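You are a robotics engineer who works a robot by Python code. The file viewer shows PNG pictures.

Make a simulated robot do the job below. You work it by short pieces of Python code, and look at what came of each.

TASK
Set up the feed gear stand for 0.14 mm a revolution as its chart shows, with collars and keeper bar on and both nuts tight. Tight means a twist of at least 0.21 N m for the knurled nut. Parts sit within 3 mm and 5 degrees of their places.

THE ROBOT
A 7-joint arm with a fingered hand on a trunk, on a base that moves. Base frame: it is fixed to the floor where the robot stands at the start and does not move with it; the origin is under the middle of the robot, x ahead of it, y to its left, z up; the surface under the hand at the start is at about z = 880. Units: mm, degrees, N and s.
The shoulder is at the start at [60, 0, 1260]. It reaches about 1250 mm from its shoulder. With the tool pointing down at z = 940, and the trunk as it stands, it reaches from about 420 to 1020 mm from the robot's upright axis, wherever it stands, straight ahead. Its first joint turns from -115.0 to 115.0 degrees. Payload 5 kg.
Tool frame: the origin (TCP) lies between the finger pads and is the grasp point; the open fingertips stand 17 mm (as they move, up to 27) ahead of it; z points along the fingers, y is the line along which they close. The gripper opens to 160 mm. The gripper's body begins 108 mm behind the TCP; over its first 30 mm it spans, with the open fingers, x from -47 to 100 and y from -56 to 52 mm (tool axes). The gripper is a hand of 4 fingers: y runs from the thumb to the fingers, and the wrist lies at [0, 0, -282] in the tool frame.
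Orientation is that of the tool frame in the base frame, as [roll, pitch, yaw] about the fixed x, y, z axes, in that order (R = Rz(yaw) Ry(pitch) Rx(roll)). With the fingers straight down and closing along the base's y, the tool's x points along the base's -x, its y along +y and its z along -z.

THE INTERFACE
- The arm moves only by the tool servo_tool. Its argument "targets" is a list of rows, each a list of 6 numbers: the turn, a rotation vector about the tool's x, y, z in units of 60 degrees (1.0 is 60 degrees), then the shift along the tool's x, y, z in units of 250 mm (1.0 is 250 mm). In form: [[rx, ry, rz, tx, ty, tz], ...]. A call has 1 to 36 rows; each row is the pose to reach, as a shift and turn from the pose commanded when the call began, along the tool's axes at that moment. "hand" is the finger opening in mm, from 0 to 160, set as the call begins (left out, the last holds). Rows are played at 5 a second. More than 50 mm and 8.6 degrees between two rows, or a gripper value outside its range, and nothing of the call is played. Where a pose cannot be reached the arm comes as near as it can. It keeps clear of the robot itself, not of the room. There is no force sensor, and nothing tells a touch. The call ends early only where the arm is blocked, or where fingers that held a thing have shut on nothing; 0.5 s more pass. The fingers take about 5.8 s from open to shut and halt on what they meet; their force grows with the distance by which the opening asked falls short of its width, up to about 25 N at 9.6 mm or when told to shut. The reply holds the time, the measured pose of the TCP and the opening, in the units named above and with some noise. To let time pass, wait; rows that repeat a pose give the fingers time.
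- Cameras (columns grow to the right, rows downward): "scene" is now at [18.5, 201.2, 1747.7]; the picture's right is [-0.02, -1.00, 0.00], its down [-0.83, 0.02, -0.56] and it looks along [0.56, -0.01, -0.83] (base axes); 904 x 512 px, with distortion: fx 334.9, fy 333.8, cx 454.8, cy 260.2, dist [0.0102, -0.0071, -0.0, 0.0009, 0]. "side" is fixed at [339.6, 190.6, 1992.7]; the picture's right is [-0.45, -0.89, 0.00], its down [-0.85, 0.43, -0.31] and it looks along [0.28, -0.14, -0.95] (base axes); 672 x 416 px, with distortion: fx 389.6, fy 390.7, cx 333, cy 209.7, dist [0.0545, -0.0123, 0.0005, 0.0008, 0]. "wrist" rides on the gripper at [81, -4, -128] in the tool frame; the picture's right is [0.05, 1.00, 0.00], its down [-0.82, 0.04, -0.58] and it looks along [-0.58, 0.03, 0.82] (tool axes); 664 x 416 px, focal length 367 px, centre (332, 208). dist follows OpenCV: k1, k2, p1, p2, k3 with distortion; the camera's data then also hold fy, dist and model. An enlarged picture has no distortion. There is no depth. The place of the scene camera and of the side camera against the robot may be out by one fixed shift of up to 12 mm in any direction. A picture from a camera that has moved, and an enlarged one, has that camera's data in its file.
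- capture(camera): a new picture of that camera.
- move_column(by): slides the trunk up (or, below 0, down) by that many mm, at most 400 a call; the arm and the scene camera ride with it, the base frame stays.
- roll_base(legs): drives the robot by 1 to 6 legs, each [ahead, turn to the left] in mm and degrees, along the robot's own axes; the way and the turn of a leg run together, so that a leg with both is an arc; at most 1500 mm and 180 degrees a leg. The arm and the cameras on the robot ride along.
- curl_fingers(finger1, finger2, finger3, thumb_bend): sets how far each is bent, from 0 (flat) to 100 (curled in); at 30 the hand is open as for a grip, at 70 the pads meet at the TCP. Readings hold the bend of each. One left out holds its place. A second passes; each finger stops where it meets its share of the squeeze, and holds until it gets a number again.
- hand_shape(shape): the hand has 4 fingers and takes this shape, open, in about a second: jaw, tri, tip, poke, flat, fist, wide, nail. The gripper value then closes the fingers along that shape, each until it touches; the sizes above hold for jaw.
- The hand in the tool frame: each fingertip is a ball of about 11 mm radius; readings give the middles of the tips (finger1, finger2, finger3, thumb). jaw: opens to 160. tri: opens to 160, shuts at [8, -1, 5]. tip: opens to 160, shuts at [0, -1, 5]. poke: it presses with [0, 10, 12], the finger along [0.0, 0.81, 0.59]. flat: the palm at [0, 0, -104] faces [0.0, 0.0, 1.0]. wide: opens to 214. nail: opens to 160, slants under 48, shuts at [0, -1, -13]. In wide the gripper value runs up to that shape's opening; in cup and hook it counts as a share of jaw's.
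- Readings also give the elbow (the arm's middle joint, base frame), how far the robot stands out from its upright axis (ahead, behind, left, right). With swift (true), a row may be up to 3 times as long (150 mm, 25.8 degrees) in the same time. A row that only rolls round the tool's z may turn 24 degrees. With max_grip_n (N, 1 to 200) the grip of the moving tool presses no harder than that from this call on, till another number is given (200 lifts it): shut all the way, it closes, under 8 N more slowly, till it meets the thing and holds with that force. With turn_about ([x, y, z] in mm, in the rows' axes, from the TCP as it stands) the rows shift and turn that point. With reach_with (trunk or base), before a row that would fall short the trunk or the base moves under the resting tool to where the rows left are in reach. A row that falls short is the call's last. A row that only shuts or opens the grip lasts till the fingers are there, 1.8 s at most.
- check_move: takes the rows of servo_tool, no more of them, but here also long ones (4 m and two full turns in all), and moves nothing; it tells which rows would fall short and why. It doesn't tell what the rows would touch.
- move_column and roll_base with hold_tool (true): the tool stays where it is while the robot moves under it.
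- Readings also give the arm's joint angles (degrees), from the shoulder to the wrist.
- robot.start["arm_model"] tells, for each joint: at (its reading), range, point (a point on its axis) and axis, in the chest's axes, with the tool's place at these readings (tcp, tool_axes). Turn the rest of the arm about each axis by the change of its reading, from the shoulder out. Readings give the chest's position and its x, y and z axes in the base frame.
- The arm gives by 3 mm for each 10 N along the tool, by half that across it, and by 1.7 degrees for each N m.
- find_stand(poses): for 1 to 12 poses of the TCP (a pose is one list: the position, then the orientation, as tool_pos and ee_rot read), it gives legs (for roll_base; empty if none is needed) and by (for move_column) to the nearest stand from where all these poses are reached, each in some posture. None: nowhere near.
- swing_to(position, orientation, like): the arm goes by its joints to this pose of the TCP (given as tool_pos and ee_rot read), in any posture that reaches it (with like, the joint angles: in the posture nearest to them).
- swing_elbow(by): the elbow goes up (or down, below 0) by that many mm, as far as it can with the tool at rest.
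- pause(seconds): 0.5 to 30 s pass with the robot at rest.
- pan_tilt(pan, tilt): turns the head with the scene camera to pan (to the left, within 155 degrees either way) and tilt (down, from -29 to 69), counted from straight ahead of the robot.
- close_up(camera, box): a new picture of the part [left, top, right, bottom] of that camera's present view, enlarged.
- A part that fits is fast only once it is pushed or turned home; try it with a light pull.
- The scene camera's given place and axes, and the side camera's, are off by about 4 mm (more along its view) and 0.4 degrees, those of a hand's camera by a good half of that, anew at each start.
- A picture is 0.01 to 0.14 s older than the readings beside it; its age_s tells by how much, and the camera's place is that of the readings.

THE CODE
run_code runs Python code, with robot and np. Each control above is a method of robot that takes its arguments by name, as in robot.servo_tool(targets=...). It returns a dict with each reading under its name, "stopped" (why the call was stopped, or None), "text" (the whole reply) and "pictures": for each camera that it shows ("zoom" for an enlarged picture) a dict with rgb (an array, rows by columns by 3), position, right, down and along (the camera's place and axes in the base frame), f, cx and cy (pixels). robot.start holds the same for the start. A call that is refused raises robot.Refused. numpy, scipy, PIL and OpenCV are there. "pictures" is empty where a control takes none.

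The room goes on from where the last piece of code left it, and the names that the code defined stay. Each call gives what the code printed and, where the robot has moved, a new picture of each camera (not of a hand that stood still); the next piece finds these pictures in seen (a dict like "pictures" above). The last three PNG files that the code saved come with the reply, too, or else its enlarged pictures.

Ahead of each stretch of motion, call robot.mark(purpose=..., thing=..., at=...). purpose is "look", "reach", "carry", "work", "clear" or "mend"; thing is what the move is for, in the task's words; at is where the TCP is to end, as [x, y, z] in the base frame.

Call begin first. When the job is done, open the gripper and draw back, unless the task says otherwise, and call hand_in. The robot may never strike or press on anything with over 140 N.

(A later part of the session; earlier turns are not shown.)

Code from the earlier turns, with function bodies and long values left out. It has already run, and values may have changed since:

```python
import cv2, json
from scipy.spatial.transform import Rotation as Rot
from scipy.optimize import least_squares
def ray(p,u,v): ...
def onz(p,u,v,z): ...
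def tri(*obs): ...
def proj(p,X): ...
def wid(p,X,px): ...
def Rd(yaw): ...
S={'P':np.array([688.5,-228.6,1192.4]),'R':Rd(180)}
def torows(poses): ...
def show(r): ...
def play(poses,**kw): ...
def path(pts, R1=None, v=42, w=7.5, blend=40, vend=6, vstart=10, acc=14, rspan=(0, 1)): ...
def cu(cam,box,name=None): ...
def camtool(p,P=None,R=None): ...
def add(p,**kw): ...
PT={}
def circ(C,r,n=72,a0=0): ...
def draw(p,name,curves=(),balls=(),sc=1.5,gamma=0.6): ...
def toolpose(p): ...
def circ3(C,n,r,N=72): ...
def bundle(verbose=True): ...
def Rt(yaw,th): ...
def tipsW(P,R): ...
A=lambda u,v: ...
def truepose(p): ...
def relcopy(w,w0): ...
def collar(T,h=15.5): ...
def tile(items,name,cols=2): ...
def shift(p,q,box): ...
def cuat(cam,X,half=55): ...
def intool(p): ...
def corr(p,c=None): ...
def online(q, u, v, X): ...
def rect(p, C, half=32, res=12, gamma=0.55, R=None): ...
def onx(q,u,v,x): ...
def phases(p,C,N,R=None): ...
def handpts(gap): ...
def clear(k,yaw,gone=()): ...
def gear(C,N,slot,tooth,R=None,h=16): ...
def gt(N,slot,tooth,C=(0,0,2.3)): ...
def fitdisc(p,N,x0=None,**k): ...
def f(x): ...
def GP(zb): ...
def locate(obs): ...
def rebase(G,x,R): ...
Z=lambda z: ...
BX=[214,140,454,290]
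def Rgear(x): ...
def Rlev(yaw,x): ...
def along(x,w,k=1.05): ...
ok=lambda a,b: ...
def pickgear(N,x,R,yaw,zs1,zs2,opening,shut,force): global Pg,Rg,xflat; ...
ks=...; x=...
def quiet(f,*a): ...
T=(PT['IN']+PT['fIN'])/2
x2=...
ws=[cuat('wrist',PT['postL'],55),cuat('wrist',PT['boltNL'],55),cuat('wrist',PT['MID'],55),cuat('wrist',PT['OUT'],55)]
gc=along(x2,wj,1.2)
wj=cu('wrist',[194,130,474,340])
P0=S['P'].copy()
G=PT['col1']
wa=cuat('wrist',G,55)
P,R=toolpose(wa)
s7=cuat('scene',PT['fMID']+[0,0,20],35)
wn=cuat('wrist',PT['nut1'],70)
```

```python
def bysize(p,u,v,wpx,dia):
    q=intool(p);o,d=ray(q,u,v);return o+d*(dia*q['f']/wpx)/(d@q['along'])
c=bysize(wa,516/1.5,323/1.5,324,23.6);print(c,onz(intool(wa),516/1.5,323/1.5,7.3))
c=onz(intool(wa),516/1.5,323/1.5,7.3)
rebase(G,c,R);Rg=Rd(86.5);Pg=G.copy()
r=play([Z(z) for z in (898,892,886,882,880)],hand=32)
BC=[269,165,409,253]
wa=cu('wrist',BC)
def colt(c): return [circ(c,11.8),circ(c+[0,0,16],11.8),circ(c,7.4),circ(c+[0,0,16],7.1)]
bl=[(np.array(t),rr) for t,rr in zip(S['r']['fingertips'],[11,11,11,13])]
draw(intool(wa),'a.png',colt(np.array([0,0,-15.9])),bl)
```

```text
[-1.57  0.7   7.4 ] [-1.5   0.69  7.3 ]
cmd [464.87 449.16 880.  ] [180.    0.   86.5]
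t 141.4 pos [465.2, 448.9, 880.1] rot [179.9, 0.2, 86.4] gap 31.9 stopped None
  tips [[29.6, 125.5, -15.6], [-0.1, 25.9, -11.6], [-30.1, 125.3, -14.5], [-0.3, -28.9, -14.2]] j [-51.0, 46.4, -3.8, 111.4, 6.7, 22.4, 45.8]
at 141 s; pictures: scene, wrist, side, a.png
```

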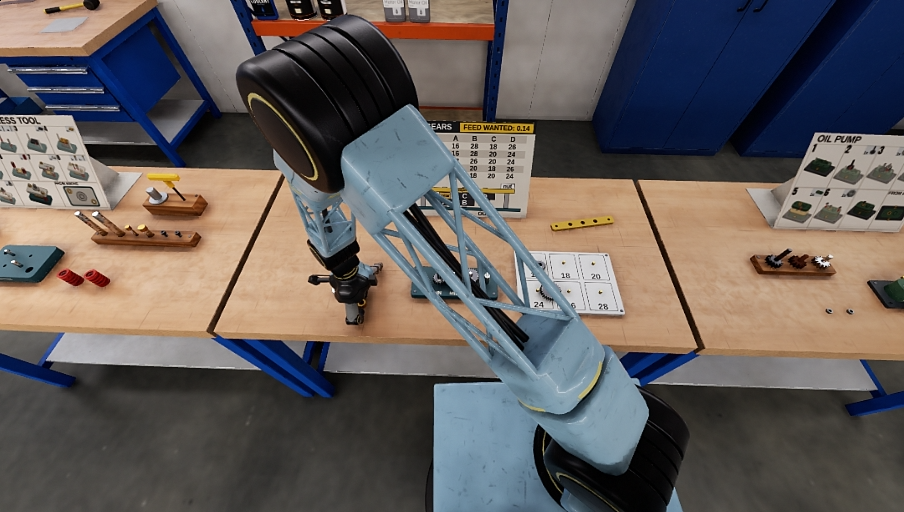

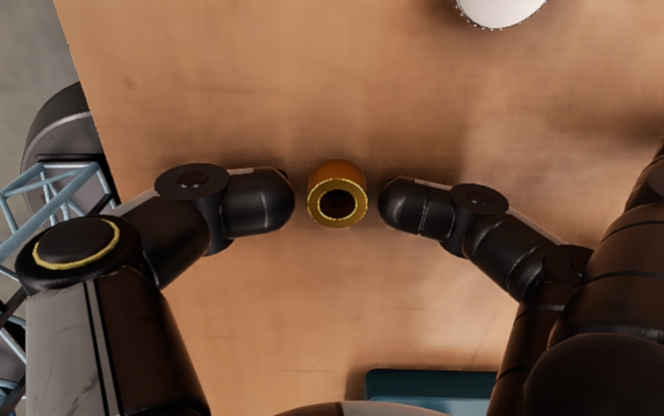

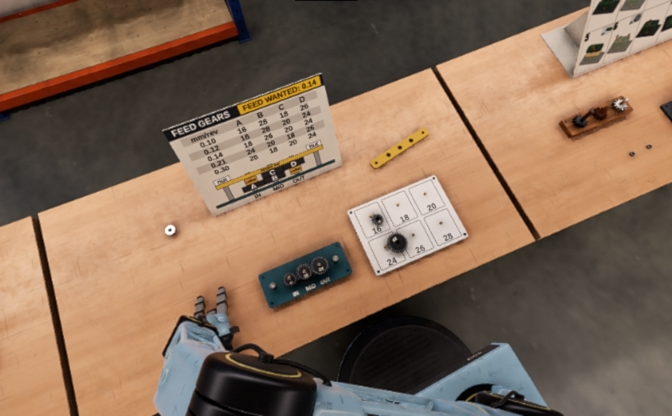

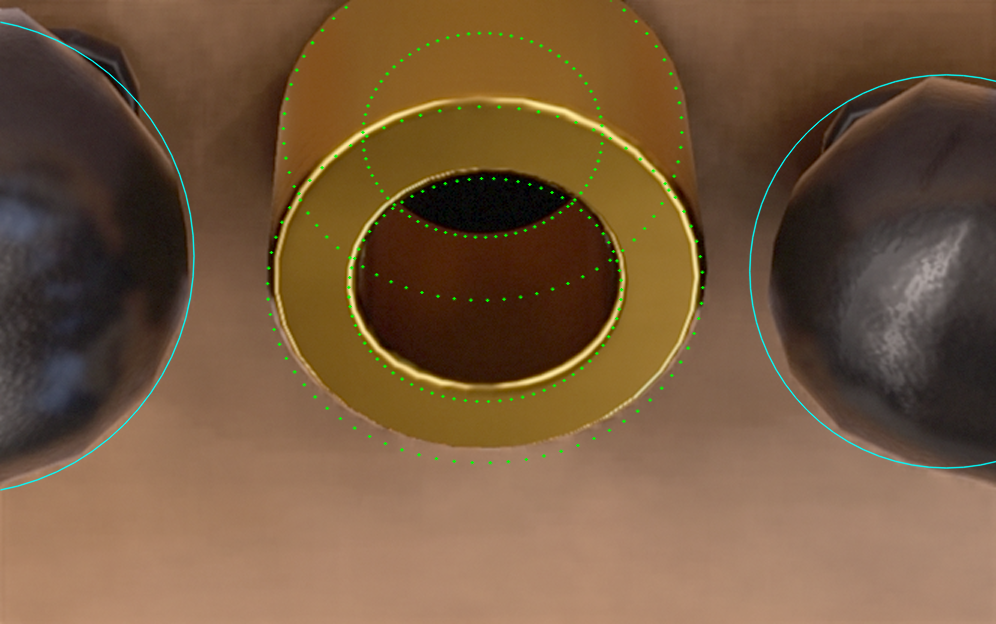

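```python
Pg=Pg+Rg.apply([0.6,0,0])
r=play([Z(z) for z in (880,879.3,878.6,878,878,878)],hand=14,max_grip_n=4)
BC=[259,150,419,250]
wa=cu('wrist',BC)
robot.mark(purpose='carry',thing='collar',at=[528,228,919])
r=play([Z(882),Z(887)])
wb=cu('wrist',BC);sh=shift(wa,wb,(215,130,440,330));print(sh)
if np.hypot(*sh[0])<10:
    P0=S['P'].copy()
    r=play(path([P0+[0,0,80],[T[0]-8,T[1]+90,990],[T[0],T[1],985]],v=38,acc=9,blend=40,vstart=8))
    wi=cu('wrist',BC);print(shift(wb,wi,(215,130,440,330)))
    ws=[cuat('wrist',PT['postL'],55),cuat('wrist',PT['IN']-[0,0,20],55),cuat('wrist',PT['postR'],55),cuat('wrist',PT['OUT'],55)]
    tile([(w,[PT[k] for k in ks],()) for w in ws],'a.png')
else: wi=wb
draw(intool(wi),'b.png',colt(np.array([0,0,-16.5])))
```

```text
cmd [464.9  449.76 878.  ] [180.    0.   86.5]
t 143.6 pos [470.6, 450.3, 881.1] rot [178.7, -0.2, 86.3] gap 19.5 stopped None
  tips [[30.1, 112.1, -5.8], [-0.2, 18.3, -12.3], [-29.8, 111.3, -4.1], [-1.0, -23.7, -13.9]] j [-51.8, 46.3, -4.6, 111.7, 6.5, 21.3, 46.3]
cmd [464.9  449.76 887.  ] [180.    0.   86.5]
t 144.4 pos [466.6, 450.4, 887.1] rot [179.9, 0.0, 86.5] gap 19.5 stopped None
  tips [[30.0, 109.4, -2.2], [-0.2, 18.3, -12.3], [-29.3, 106.4, -2.0], [-1.0, -23.7, -13.9]] j [-51.0, 45.6, -3.8, 111.5, 6.7, 22.9, 45.7]
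((0.3890622614859325, 0.09590342002977081), 0.8800208577473958)
cmd [528.03 227.87 985.  ] [180.    0.   86.5]
t 147.2 pos [530.1, 227.6, 986.0] rot [-179.9, -0.1, 86.4] gap 19.5 stopped None
  tips [[30.4, 107.9, -2.8], [-0.2, 18.3, -12.3], [-29.3, 106.4, -2.0], [-1.0, -23.7, -13.9]] j [-28.8, 30.4, -3.6, 124.8, 4.6, 25.0, 25.2]
((0.6105205570573986, -0.007936300485582137), 0.8357785875956217)
at 147 s; pictures: scene, wrist, side, a.png, b.png
```

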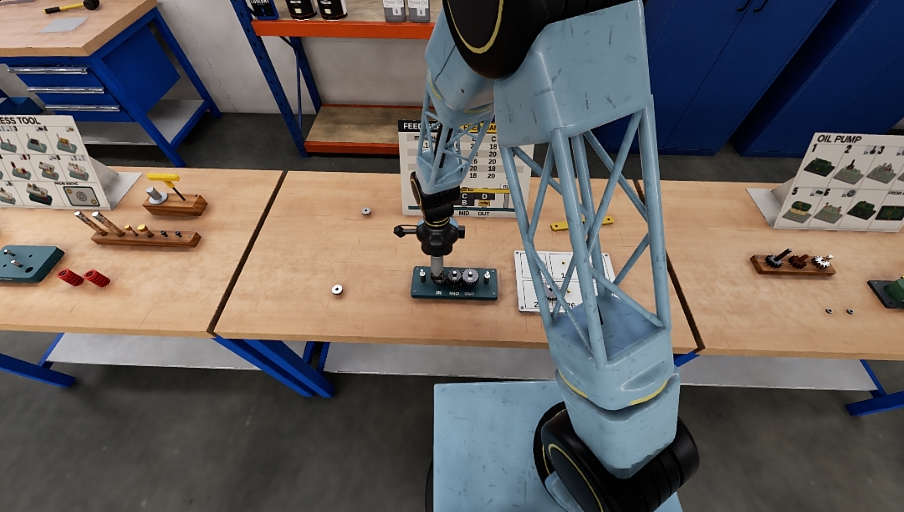

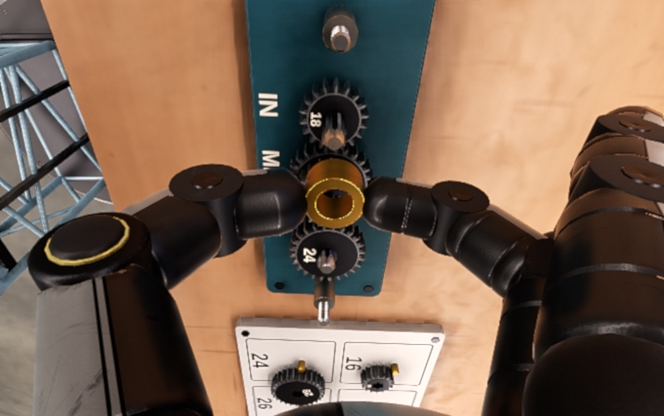

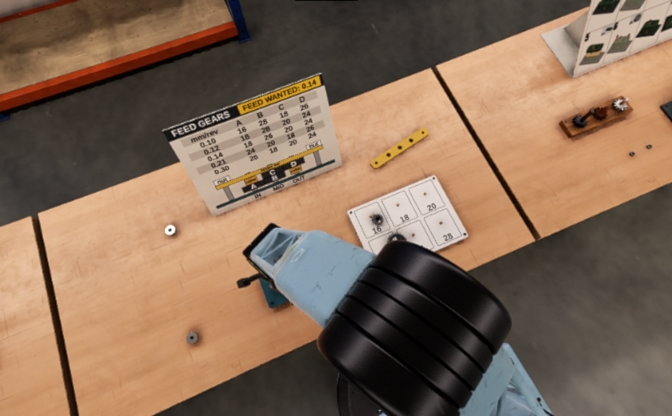

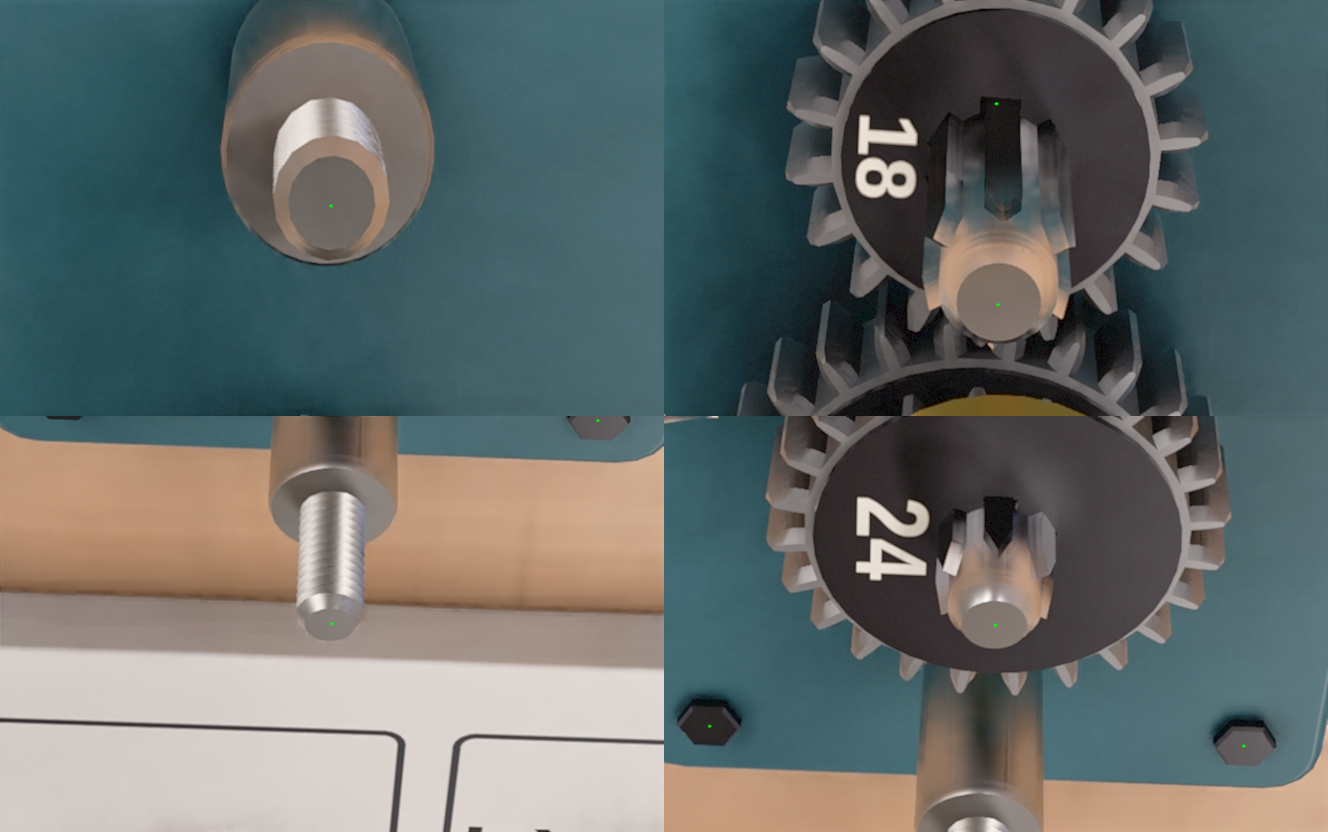

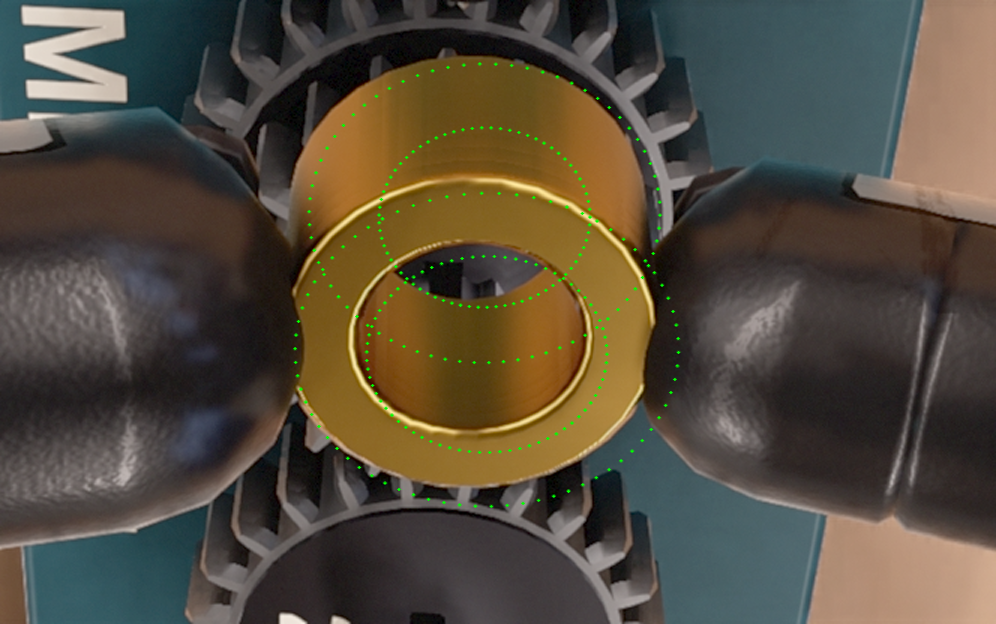

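```python
P,R=locate([(ws[0],PT['postL'],(331,203)),(ws[1],PT['IN'],(335,302)),(ws[2],PT['postR'],(331,209)),(ws[3],PT['OUT'],(330,208.5)),(ws[3],PT['boltNR'],(45,309)),(ws[3],PT['boltFR'],(581,330))])
gc=onz(intool(wi),471/1.5,342/1.5,-15.3);print(gc,P,R.as_euler('xyz',degrees=True),P+R.apply(gc),T)
S['P'],S['R']=P.copy(),R;Rp=Rd(86.5)
r=play([GP(z) for z in (977,967,958,952,947,942,937,931,925,921.5,919.7)])
wj=cu('wrist',BC)
draw(intool(wj),'b.png',colt(gc))
```

```text
stop [-0.01 -0.03 -0.03  0.09  0.01  0.46] res [ 0.02 -0.08 -0.09  0.08  0.08 -0.12  0.12  0.03  0.01  0.1  -0.15 -0.  ]
[  0.23  -0.95 -15.3 ] [528.98 226.75 985.98] [-179.93   -0.03   86.31] [ 528.07  227.03 1001.28] [528.03 227.87 926.12]
cmd [528.96 227.58 920.4 ] [180.    0.   86.5]
t 149.6 pos [529.4, 228.4, 919.7] rot [-179.9, 0.0, 86.4] gap 19.7 stopped None
  tips [[30.4, 107.9, -2.8], [-0.2, 18.3, -12.3], [-29.3, 106.4, -2.0], [-1.0, -23.7, -13.9]] j [-28.1, 37.8, -2.5, 124.2, 5.2, 18.2, 24.7]
at 150 s; pictures: scene, wrist, side, b.png
```

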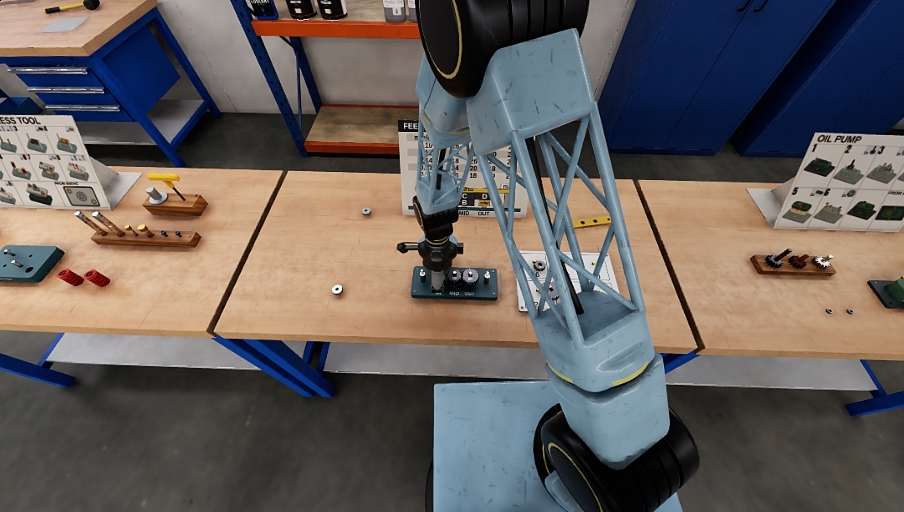

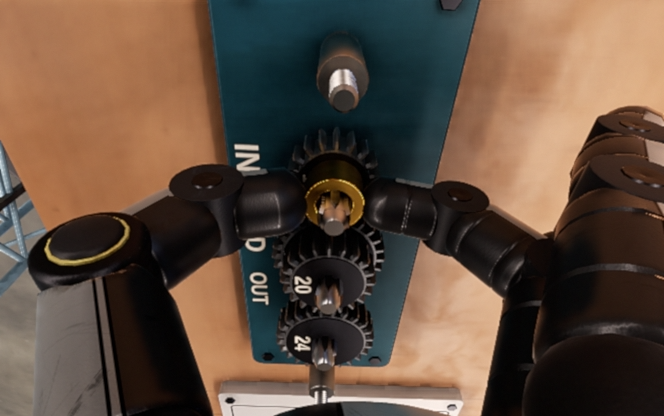

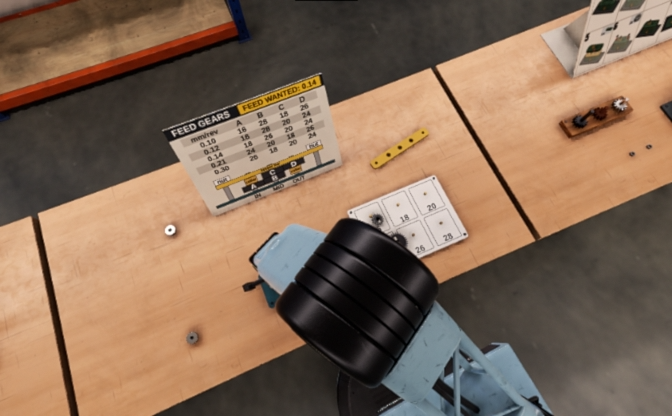

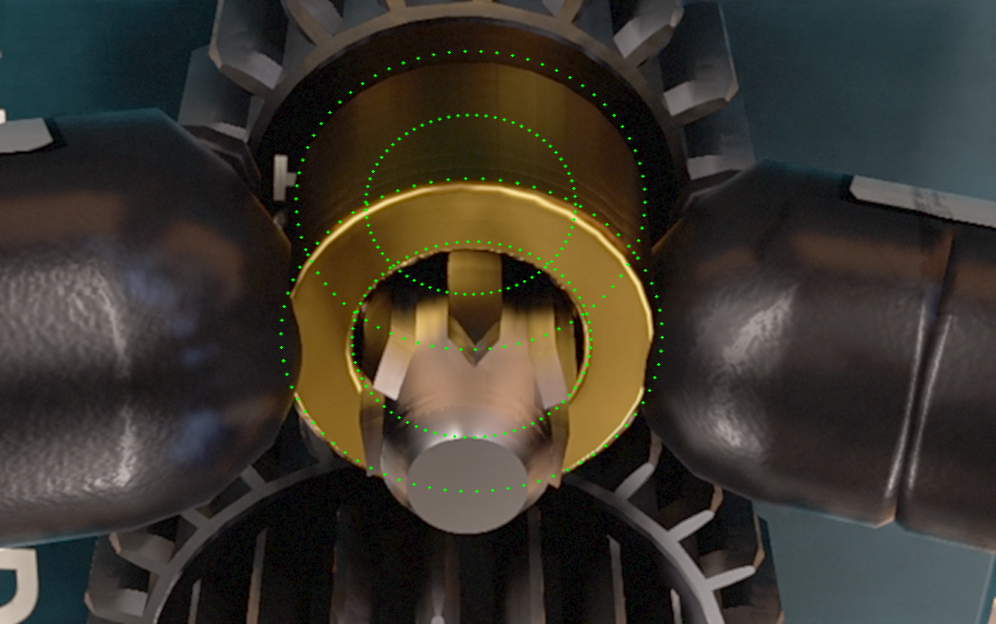

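```python
robot.mark(purpose='clear',thing='collar',at=[528,228,985])
r=play([GP(919.7)],hand=36)
P0=S['P'].copy();G=PT['h3']
robot.mark(purpose='reach',thing='keeper bar',at=[749,-252,878])
r=play(path([P0+[0,0,68],[590,-150,985],[G[0],G[1],960],[G[0],G[1],905]],Rd(97.6),blend=45,vstart=6,rspan=(0.15,0.85)))
hs=['h1','h2','h3','h4','h5']
ws=[cuat('wrist',PT[k],55) for k in hs[1:]]
tile([(w,[PT[k] for k in hs]+[circ(PT[k],7 if k not in('h1','h5') else 4.4) for k in hs],()) for w in ws],'a.png')
s7=cuat('scene',PT['fMID']+[0,0,20],35);draw(s7,'b.png',collar(np.r_[T[:2],935.35],16),sc=1.3)
```

```text
cmd [528.96 227.58 920.4 ] [180.    0.   86.5]
t 151.3 pos [529.5, 228.5, 919.7] rot [-179.9, 0.0, 86.4] gap 36.2 stopped None
  tips [[30.2, 119.1, -11.4], [0.5, 29.3, -12.4], [-29.0, 124.1, -13.9], [0.2, -30.8, -14.7]] j [-28.1, 37.8, -2.5, 124.2, 5.2, 18.1, 24.7]
cmd [ 748.93 -251.48  905.  ] [180.    0.   97.6]
t 155.5 pos [752.4, -249.8, 902.2] rot [-179.9, 0.0, 97.8] gap 35.6 stopped None
  tips [[30.0, 125.8, -14.5], [0.5, 29.3, -12.4], [-30.1, 121.9, -12.2], [0.2, -30.8, -14.7]] j [21.3, 52.8, 2.0, 90.1, -2.6, 37.2, -25.9]
at 156 s; pictures: scene, wrist, side, a.png, b.png
```

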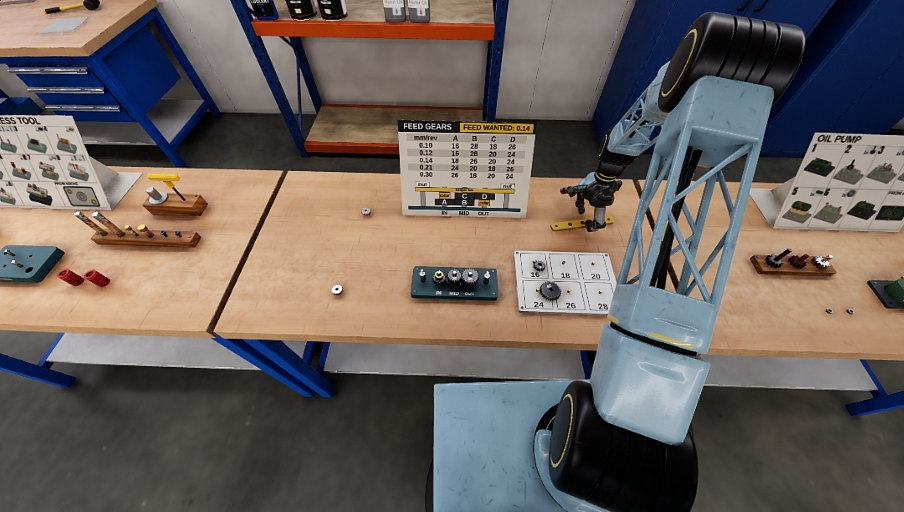

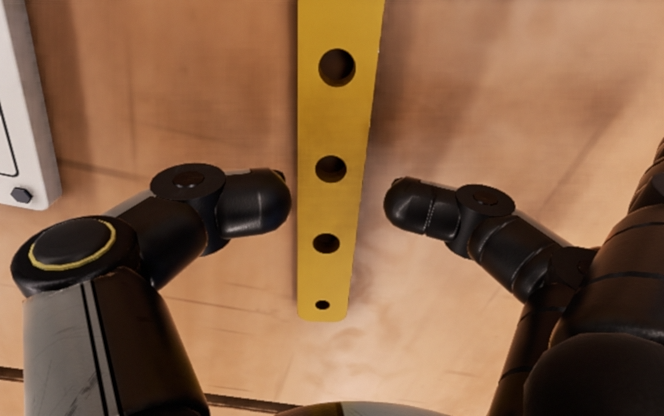

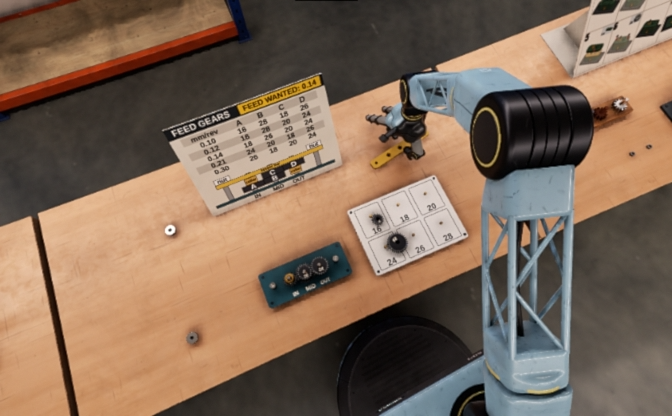

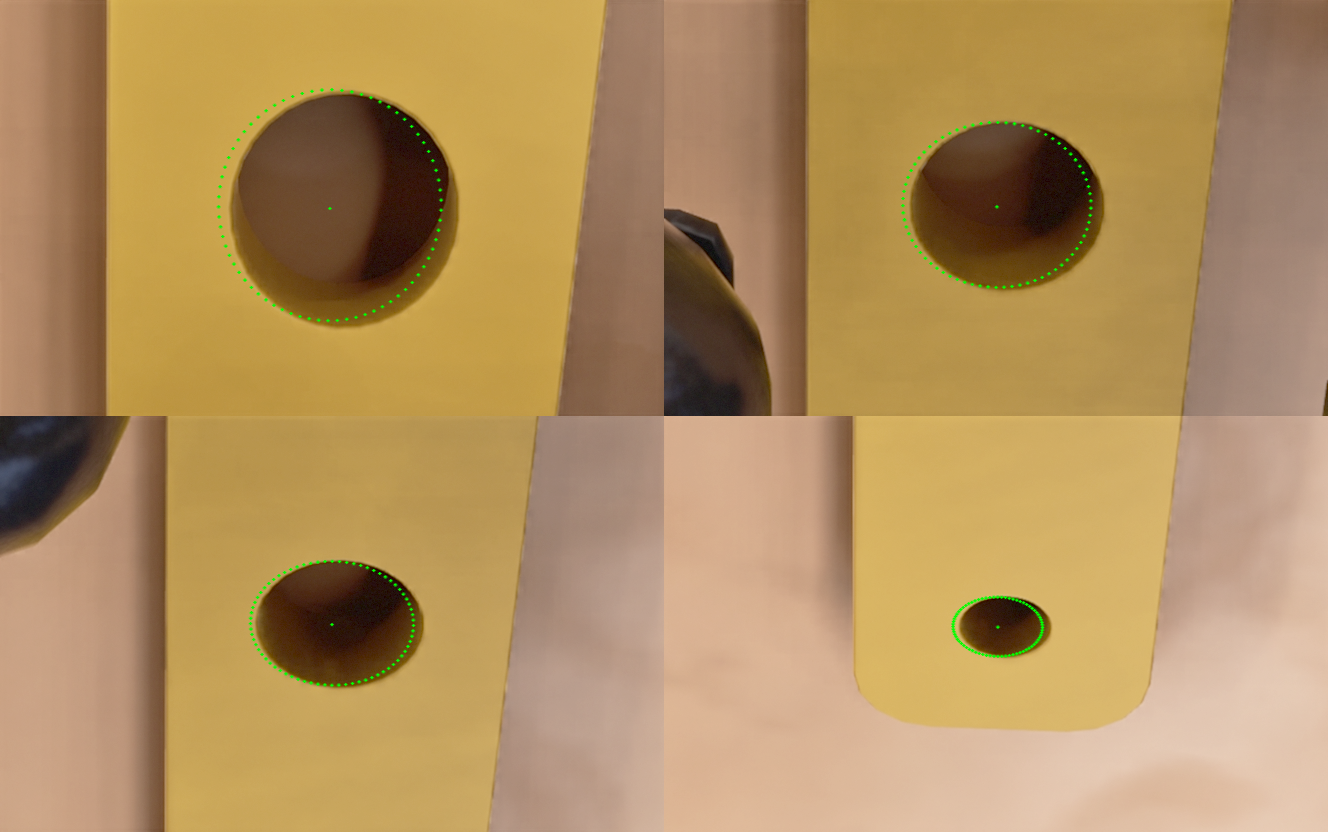

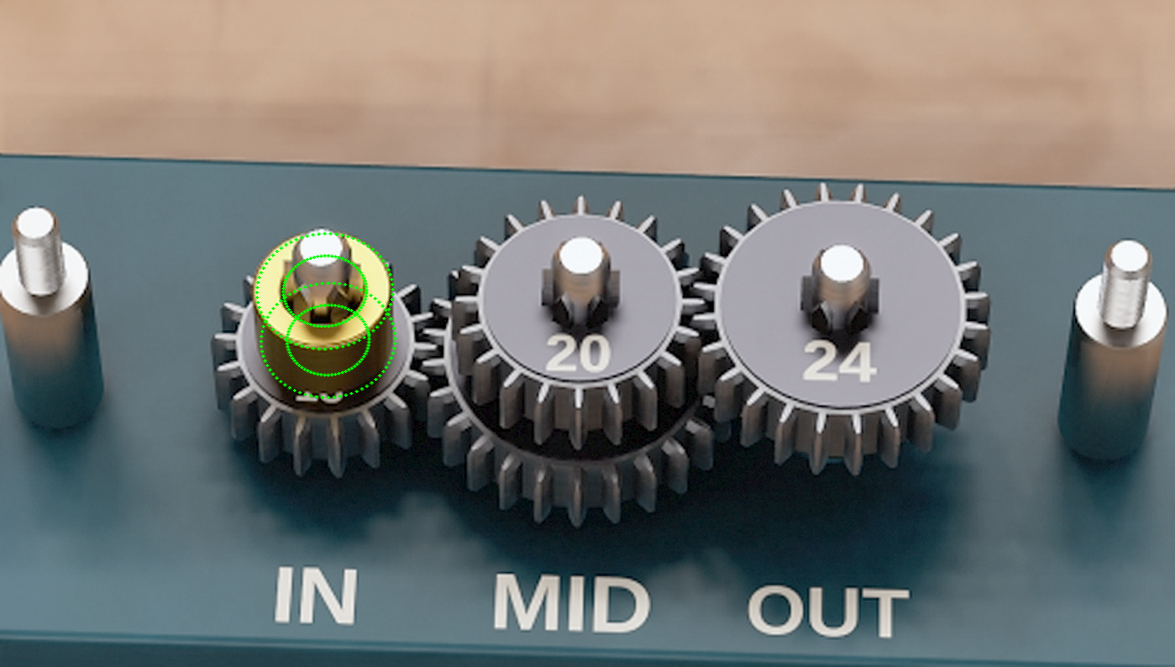

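```python
HX=[92,44,0,-44,-92];HR=[4.45,7.15,7.15,7.15,4.45]
def Rb(x): return Rot.from_rotvec(x[3:6],degrees=True)
def fitbar(x0,name=None,use=(1,2,3,4)):
    b=robot.capture(camera='wrist')['pictures']['wrist'];b['cam']='wrist';qb=intool(b);x=np.array(x0,float);pics=[]
    for i in use:
        u,v=proj(qb,x[:3]+Rb(x).apply([HX[i],0,0]));v=np.clip(v,44,372)
        p=cu('wrist',[u-70,v-44,u+70,v+44]);g=cv2.GaussianBlur(p['rgb'][...,1].astype(np.float32)-0.6*p['rgb'][...,2],(0,0),1.0);pics.append((i,intool(p),g))
    t=np.linspace(0,2*np.pi,48,endpoint=False);D=np.c_[np.cos(t),np.sin(t),0*t]
    for span in (4,2,0.8):
        dat=[]
        for i,q,g in pics:
            rs=np.linspace(max(HR[i]-span,0.5),HR[i]+span,81)
            uv=proj(q,x[:3]+Rb(x).apply((D[:,None,:]*rs[None,:,None]).reshape(-1,3)+[HX[i],0,0])).reshape(48,81,2)
            pr=cv2.remap(g,(uv[...,0]-0.5).astype(np.float32),(uv[...,1]-0.5).astype(np.float32),cv2.INTER_LINEAR,borderMode=cv2.BORDER_REPLICATE)
            e=uv[np.arange(48),np.argmax(np.gradient(pr,axis=1),1)];dat.append((i,q['position'],np.array([ray(q,*a)[1] for a in e])))
        def f(x):
            o=[];n=Rb(x).apply([0,0,1])
            for i,p0,ds in dat:
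                c=x[:3]+Rb(x).apply([HX[i],0,0]);X=p0+ds*(((c-p0)@n)/(ds@n))[:,None];e=np.linalg.norm(X-c,axis=1)-HR[i];o+=list(e-0.7*np.median(e))
            return np.r_[o,x[3]*0.02]
        s=least_squares(f,x,loss='soft_l1',f_scale=0.06);x=s.x
    print('bar',x,'mad',np.median(abs(s.fun)).round(3))
    if name:
        cur=[x[:3]+Rb(x).apply(circ([HX[i],0,0],HR[i],36)) for i in range(5)]+[x[:3]+Rb(x).apply(np.c_[np.arange(-110,110,2),np.full(110,s_*15),np.zeros(110)]) for s_ in(-1,1)]
        tile([(q,cur,()) for i,q,g in pics],name)
    S['wb']=b;return x
P,R=toolpose(ws[0]);x=fitbar(np.r_[R.inv().apply(G-P),0,0,0]);print(R.as_euler('xyz',degrees=True))
rebase(G,x,R);yaw=np.degrees(np.arctan2(*(R*Rb(x)).apply([1,0,0])[[1,0]]));print(yaw);Rg=Rd(yaw);Pg=G-Rg.apply([0,-0.3,0])
r=play([Z(z) for z in (899,893,887,882.5,880)])
x=fitbar([0,0,-10,0,0,0],'a.png')
```

```text
bar [-0.44 -2.52 13.18 -0.12 -0.14  0.09] mad 0.041
[179.97  -0.12  97.71]
97.6196075918705
cmd [ 749.23 -251.44  880.  ] [180.     0.    97.62]
t 156.8 pos [750.0, -250.1, 880.7] rot [-180.0, 0.0, 97.8] gap 35.6 stopped None
  tips [[30.0, 125.8, -14.5], [0.5, 29.3, -12.4], [-30.1, 121.9, -12.2], [0.2, -30.8, -14.7]] j [21.4, 54.5, 2.0, 90.1, -2.6, 35.4, -25.9]
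bar [-0.44  0.44 -9.19  0.13 -0.18  0.11] mad 0.039
at 157 s; pictures: scene, wrist, side, a.png
```

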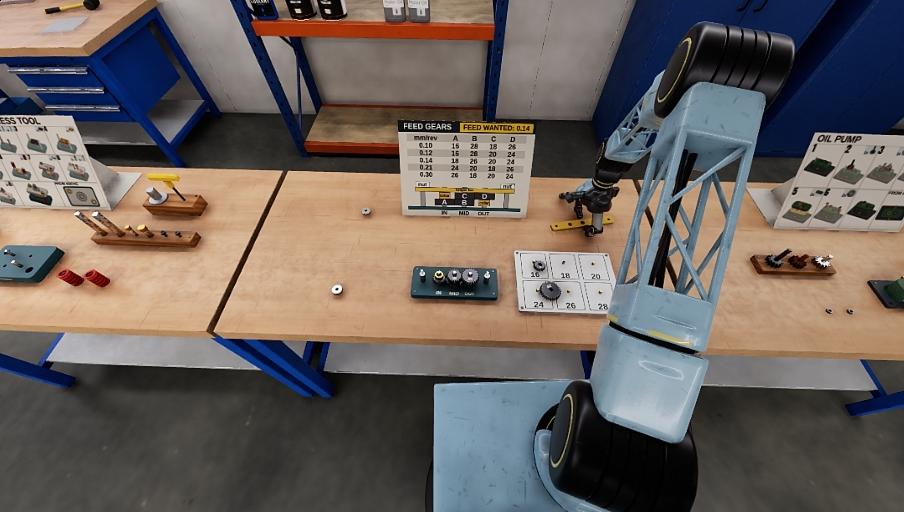

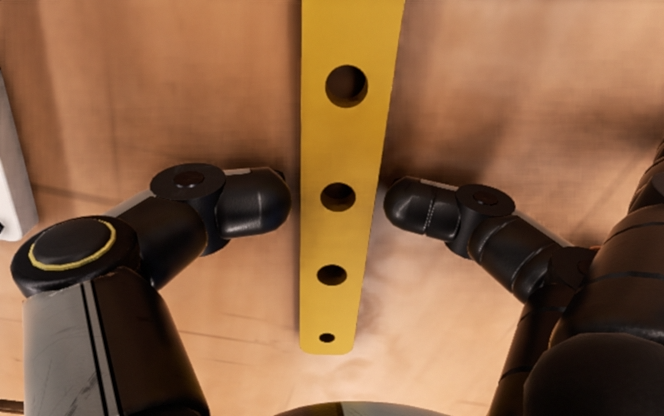

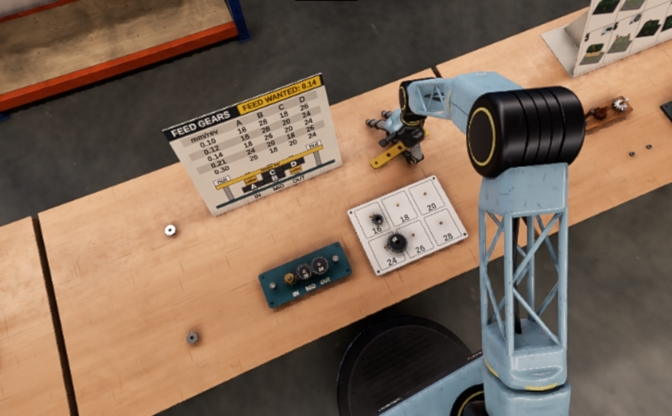

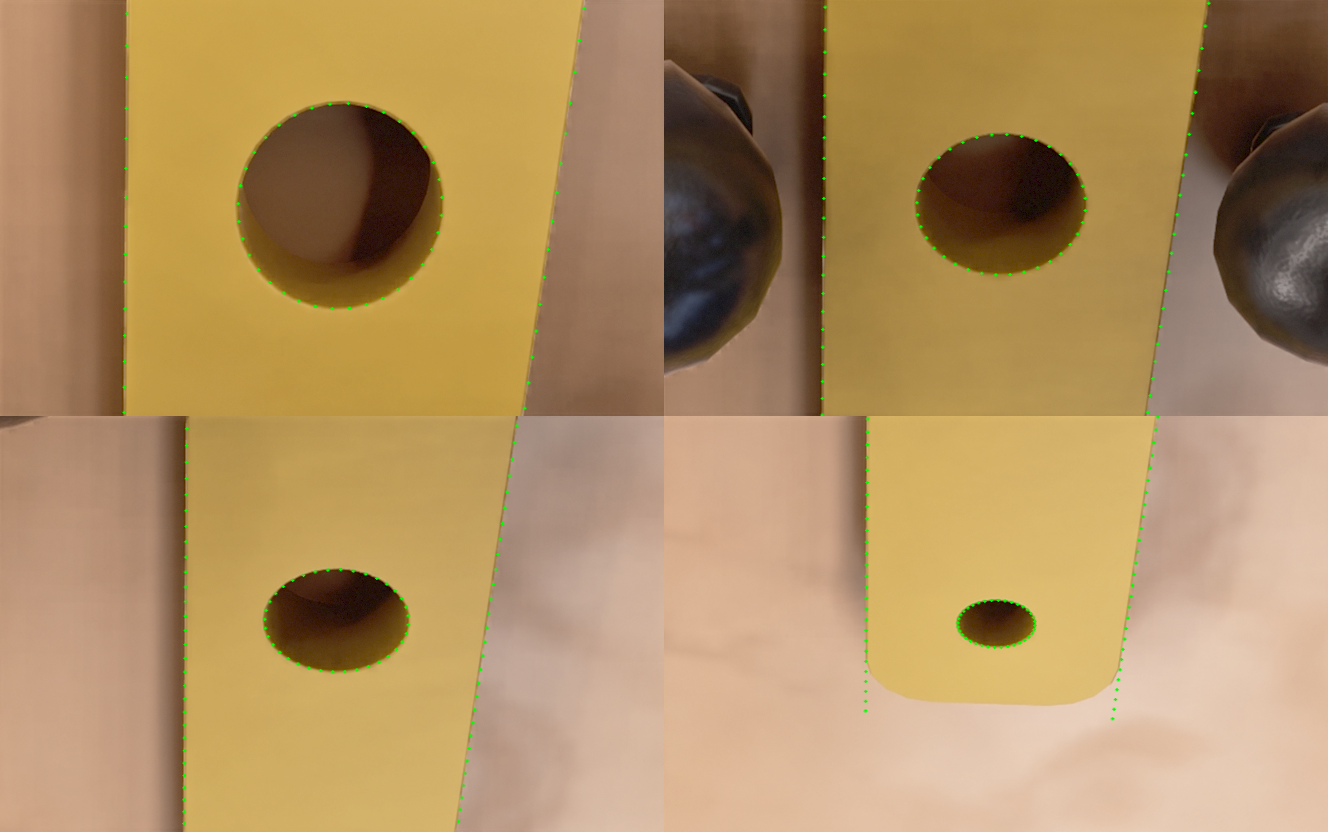

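```python
Rq=Rg*Rot.from_euler('x',0.8,degrees=True)
ZQ=lambda z:(np.array([Pg[0],Pg[1],z]),Rq)
r=play([Z(878),Z(877.5),Z(877),ZQ(876),ZQ(875.5),ZQ(875),ZQ(875)],hand=15,max_grip_n=7);print(r['bend'])
xflat=fitbar([0,0,-11,0,0,0]);wa=cu('wrist',BC)
robot.mark(purpose='carry',thing='keeper bar',at=[525,184,936])
r=play([ZQ(878),ZQ(881),Z(883)]);print(r['bend'])
x=fitbar(xflat);wb=cu('wrist',BC)
tile([(w,(),()) for w in (wa,wb)],'a.png')
```

```text
cmd [ 749.23 -251.44  875.  ] [-179.2     0.     97.62]
t 158.4 pos [752.7, -250.4, 879.3] rot [179.2, 0.1, 97.9] gap 24.2 stopped None
  tips [[30.2, 116.3, -6.9], [0.1, 21.8, -11.9], [-29.9, 115.9, -7.4], [0.1, -26.6, -13.5]] j [21.6, 54.6, 2.3, 90.3, -2.5, 34.4, -26.2]
[8.0, 70.0, 9.0, 53.0]
bar [ -0.55  -0.89 -10.35   1.16  -0.07   0.14] mad 0.037
cmd [ 749.23 -251.44  883.  ] [180.     0.    97.62]
t 159.5 pos [751.0, -250.9, 883.9] rot [179.0, 0.3, 97.9] gap 23.0 stopped None
  tips [[30.3, 109.7, -3.4], [-0.8, 20.5, -11.1], [-30.7, 107.1, -3.1], [0.1, -26.6, -13.5]] j [21.4, 53.9, 2.0, 90.8, -2.6, 34.3, -25.9]
[13.0, 70.0, 17.0, 54.0]
bar [ -0.54  -2.22  -7.74 -11.5    0.25   0.04] mad 0.036
at 159 s; pictures: scene, wrist, side, a.png
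```

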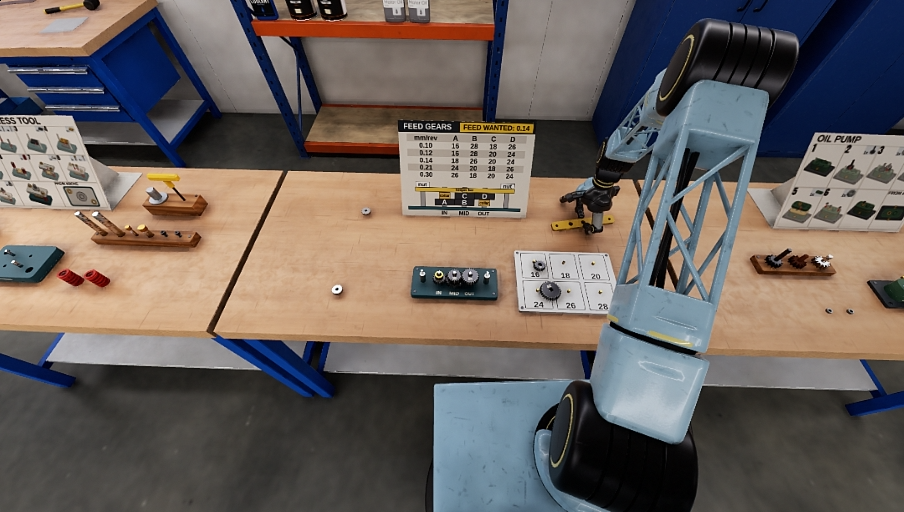

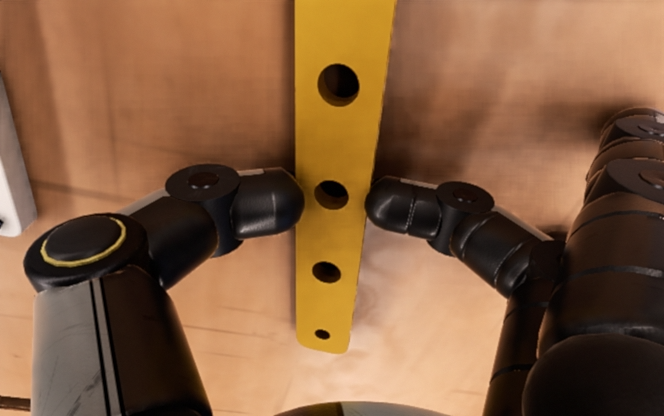

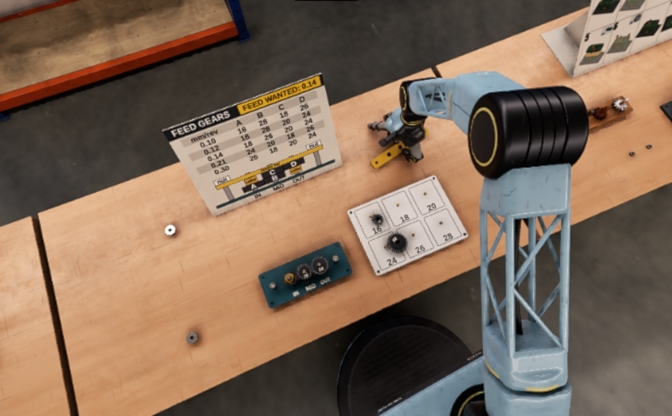

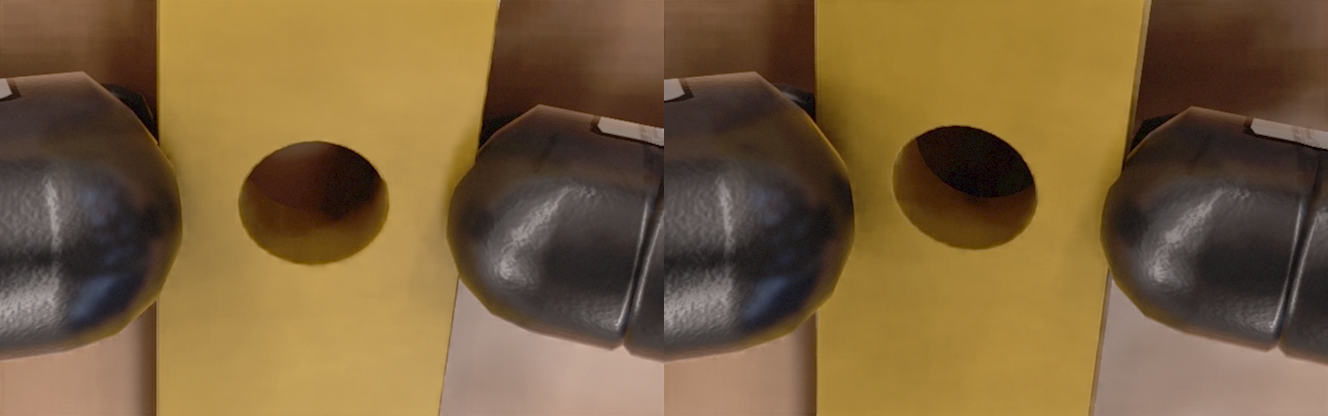

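```python
robot.mark(purpose='mend',thing='keeper bar',at=[749,-251,878])
r=play([Z(882.5)],hand=34)
r=play([Z(880),Z(878),Z(877.5)])
x=fitbar([0,-1,-10.5,0,0,0])
r=play([Z(877.5),Z(877),ZQ(876),ZQ(875.5),ZQ(875),ZQ(874.5),ZQ(874),ZQ(874),ZQ(874),ZQ(874)],hand=10,max_grip_n=15);print(r['bend'])
xflat=fitbar([0,-1,-10.5,0,0,0]);wa=cu('wrist',BC)
robot.mark(purpose='carry',thing='keeper bar',at=[525,184,936])
r=play([ZQ(876.5),ZQ(879),ZQ(881)]);print(r['bend'])
x=fitbar(xflat);wb=cu('wrist',BC)
tile([(w,(),()) for w in (wa,wb)],'a.png')
```

```text
cmd [ 749.23 -251.44  882.5 ] [180.     0.    97.62]
t 161.1 pos [750.6, -250.0, 885.2] rot [179.1, 0.4, 97.8] gap 32.6 stopped None
  tips [[29.9, 111.6, -3.8], [0.0, 25.3, -11.8], [-30.2, 108.2, -2.0], [0.5, -29.4, -14.3]] j [21.3, 53.9, 1.9, 91.0, -2.6, 34.1, -25.7]
cmd [ 749.23 -251.44  877.5 ] [180.     0.    97.62]
t 162.1 pos [750.6, -251.2, 881.8] rot [178.0, 0.2, 98.0] gap 32.8 stopped None
  tips [[29.8, 108.9, -2.0], [0.0, 25.3, -11.8], [-30.2, 108.2, -2.0], [0.5, -29.4, -14.3]] j [21.9, 53.9, 2.5, 91.5, -2.4, 32.8, -26.3]
bar [-0.58 -0.83 -7.26  2.07  0.24 -0.12] mad 0.039
cmd [ 749.23 -251.44  874.  ] [-179.2     0.     97.62]
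t 164.9 pos [751.5, -250.9, 879.7] rot [179.1, 0.2, 97.9] gap 24.2 stopped None
  tips [[30.0, 113.9, -6.7], [-0.3, 20.3, -13.2], [-29.0, 113.7, -6.4], [0.4, -25.0, -14.7]] j [21.5, 54.4, 2.1, 90.5, -2.6, 34.2, -26.0]
[11.0, 70.0, 12.0, 54.0]
bar [ -0.57  -1.02 -10.15  -3.33   0.16  -0.12] mad 0.036
cmd [ 749.23 -251.44  881.  ] [-179.2     0.     97.62]
t 166.0 pos [749.8, -249.5, 882.4] rot [179.4, 0.1, 97.8] gap 22.8 stopped None
  tips [[29.3, 110.2, -4.4], [-0.1, 20.9, -11.9], [-29.8, 110.2, -3.9], [0.4, -25.4, -14.0]] j [21.4, 54.2, 2.1, 90.5, -2.6, 34.7, -25.9]
[14.0, 71.0, 15.0, 54.0]
bar [-0.62 -1.79 -8.45 -8.95  0.08 -0.08] mad 0.034
at 166 s; pictures: scene, wrist, side, a.png
```

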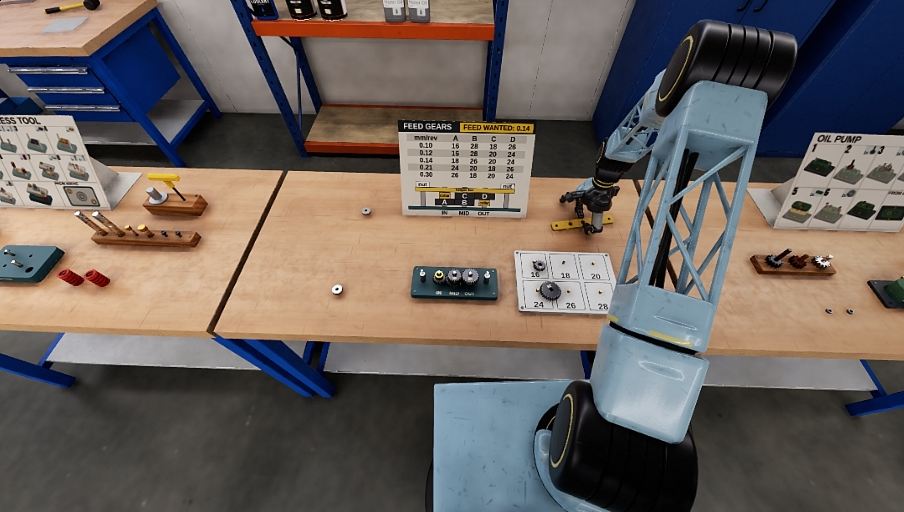

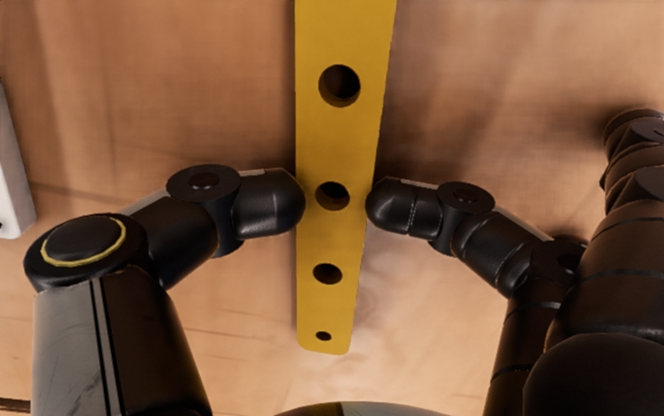

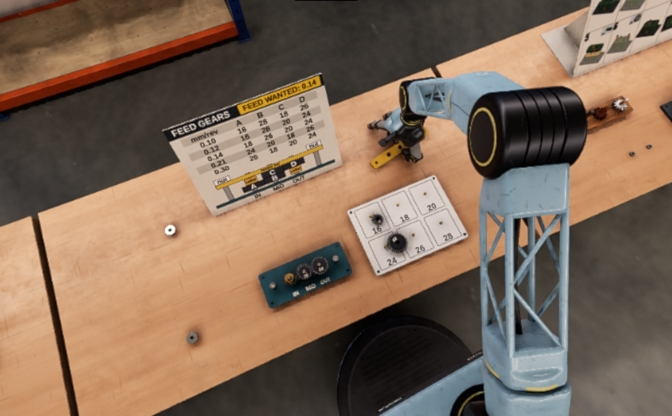

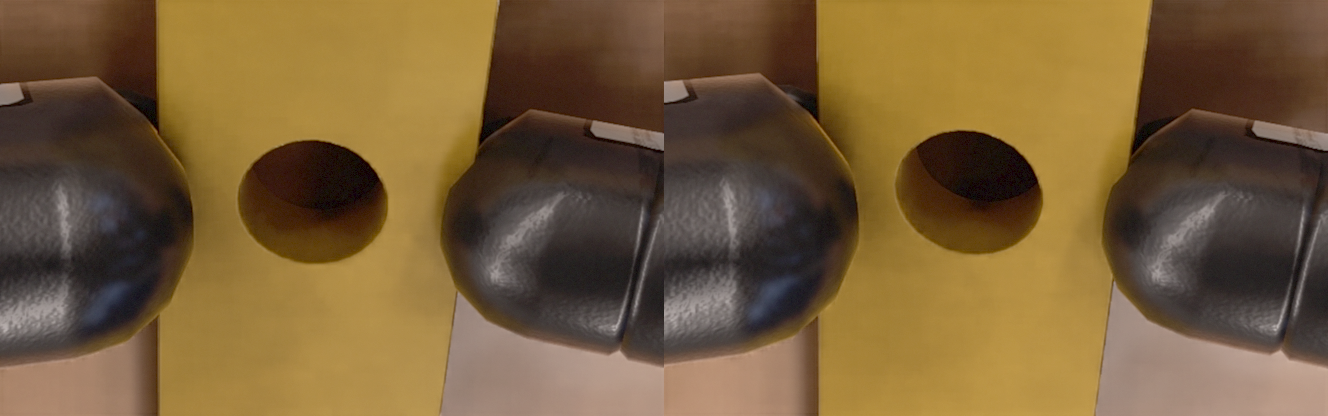

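```python
robot.mark(purpose='mend',thing='keeper bar',at=[749,-251,883])
Rq=Rg*Rot.from_euler('x',1.3,degrees=True)
r=play([ZQ(882)],hand=33)
x=fitbar([0,-1,-6.5,0,0,0]);wa=cu('wrist',BC)
if abs(x[3])<2.5 and -7.5<x[2]<-4.8:
    r=play([ZQ(882)],hand=10,max_grip_n=18);print(r['bend'])
    xflat=fitbar(x)
wb=cu('wrist',BC)
tile([(w,(),()) for w in (wa,wb)],'a.png')
```

```text
cmd [ 749.23 -251.44  882.  ] [-178.7     0.     97.62]
t 166.7 pos [749.7, -251.1, 883.7] rot [-180.0, 0.0, 97.9] gap 25.0 stopped None
  tips [[29.5, 110.4, -4.5], [-0.3, 22.2, -12.3], [-30.2, 109.9, -4.9], [0.1, -25.8, -13.9]] j [21.4, 54.3, 2.0, 90.0, -2.6, 35.9, -25.9]
bar [-0.61 -0.45 -5.37 -0.09 -0.16 -0.02] mad 0.034
cmd [ 749.23 -251.44  882.  ] [-178.7     0.     97.62]
t 168.0 pos [750.1, -250.8, 883.4] rot [-179.0, -0.2, 97.9] gap 23.3 stopped None
  tips [[30.0, 116.1, -6.4], [0.1, 21.0, -11.9], [-30.2, 115.8, -7.8], [0.5, -24.4, -14.2]] j [21.0, 54.6, 1.7, 89.3, -2.8, 37.0, -25.6]
[8.0, 71.0, 8.0, 54.0]
bar [-0.74 -1.02 -5.81 -1.   -0.16 -0.01] mad 0.034
at 168 s; pictures: scene, wrist, side, a.png
```

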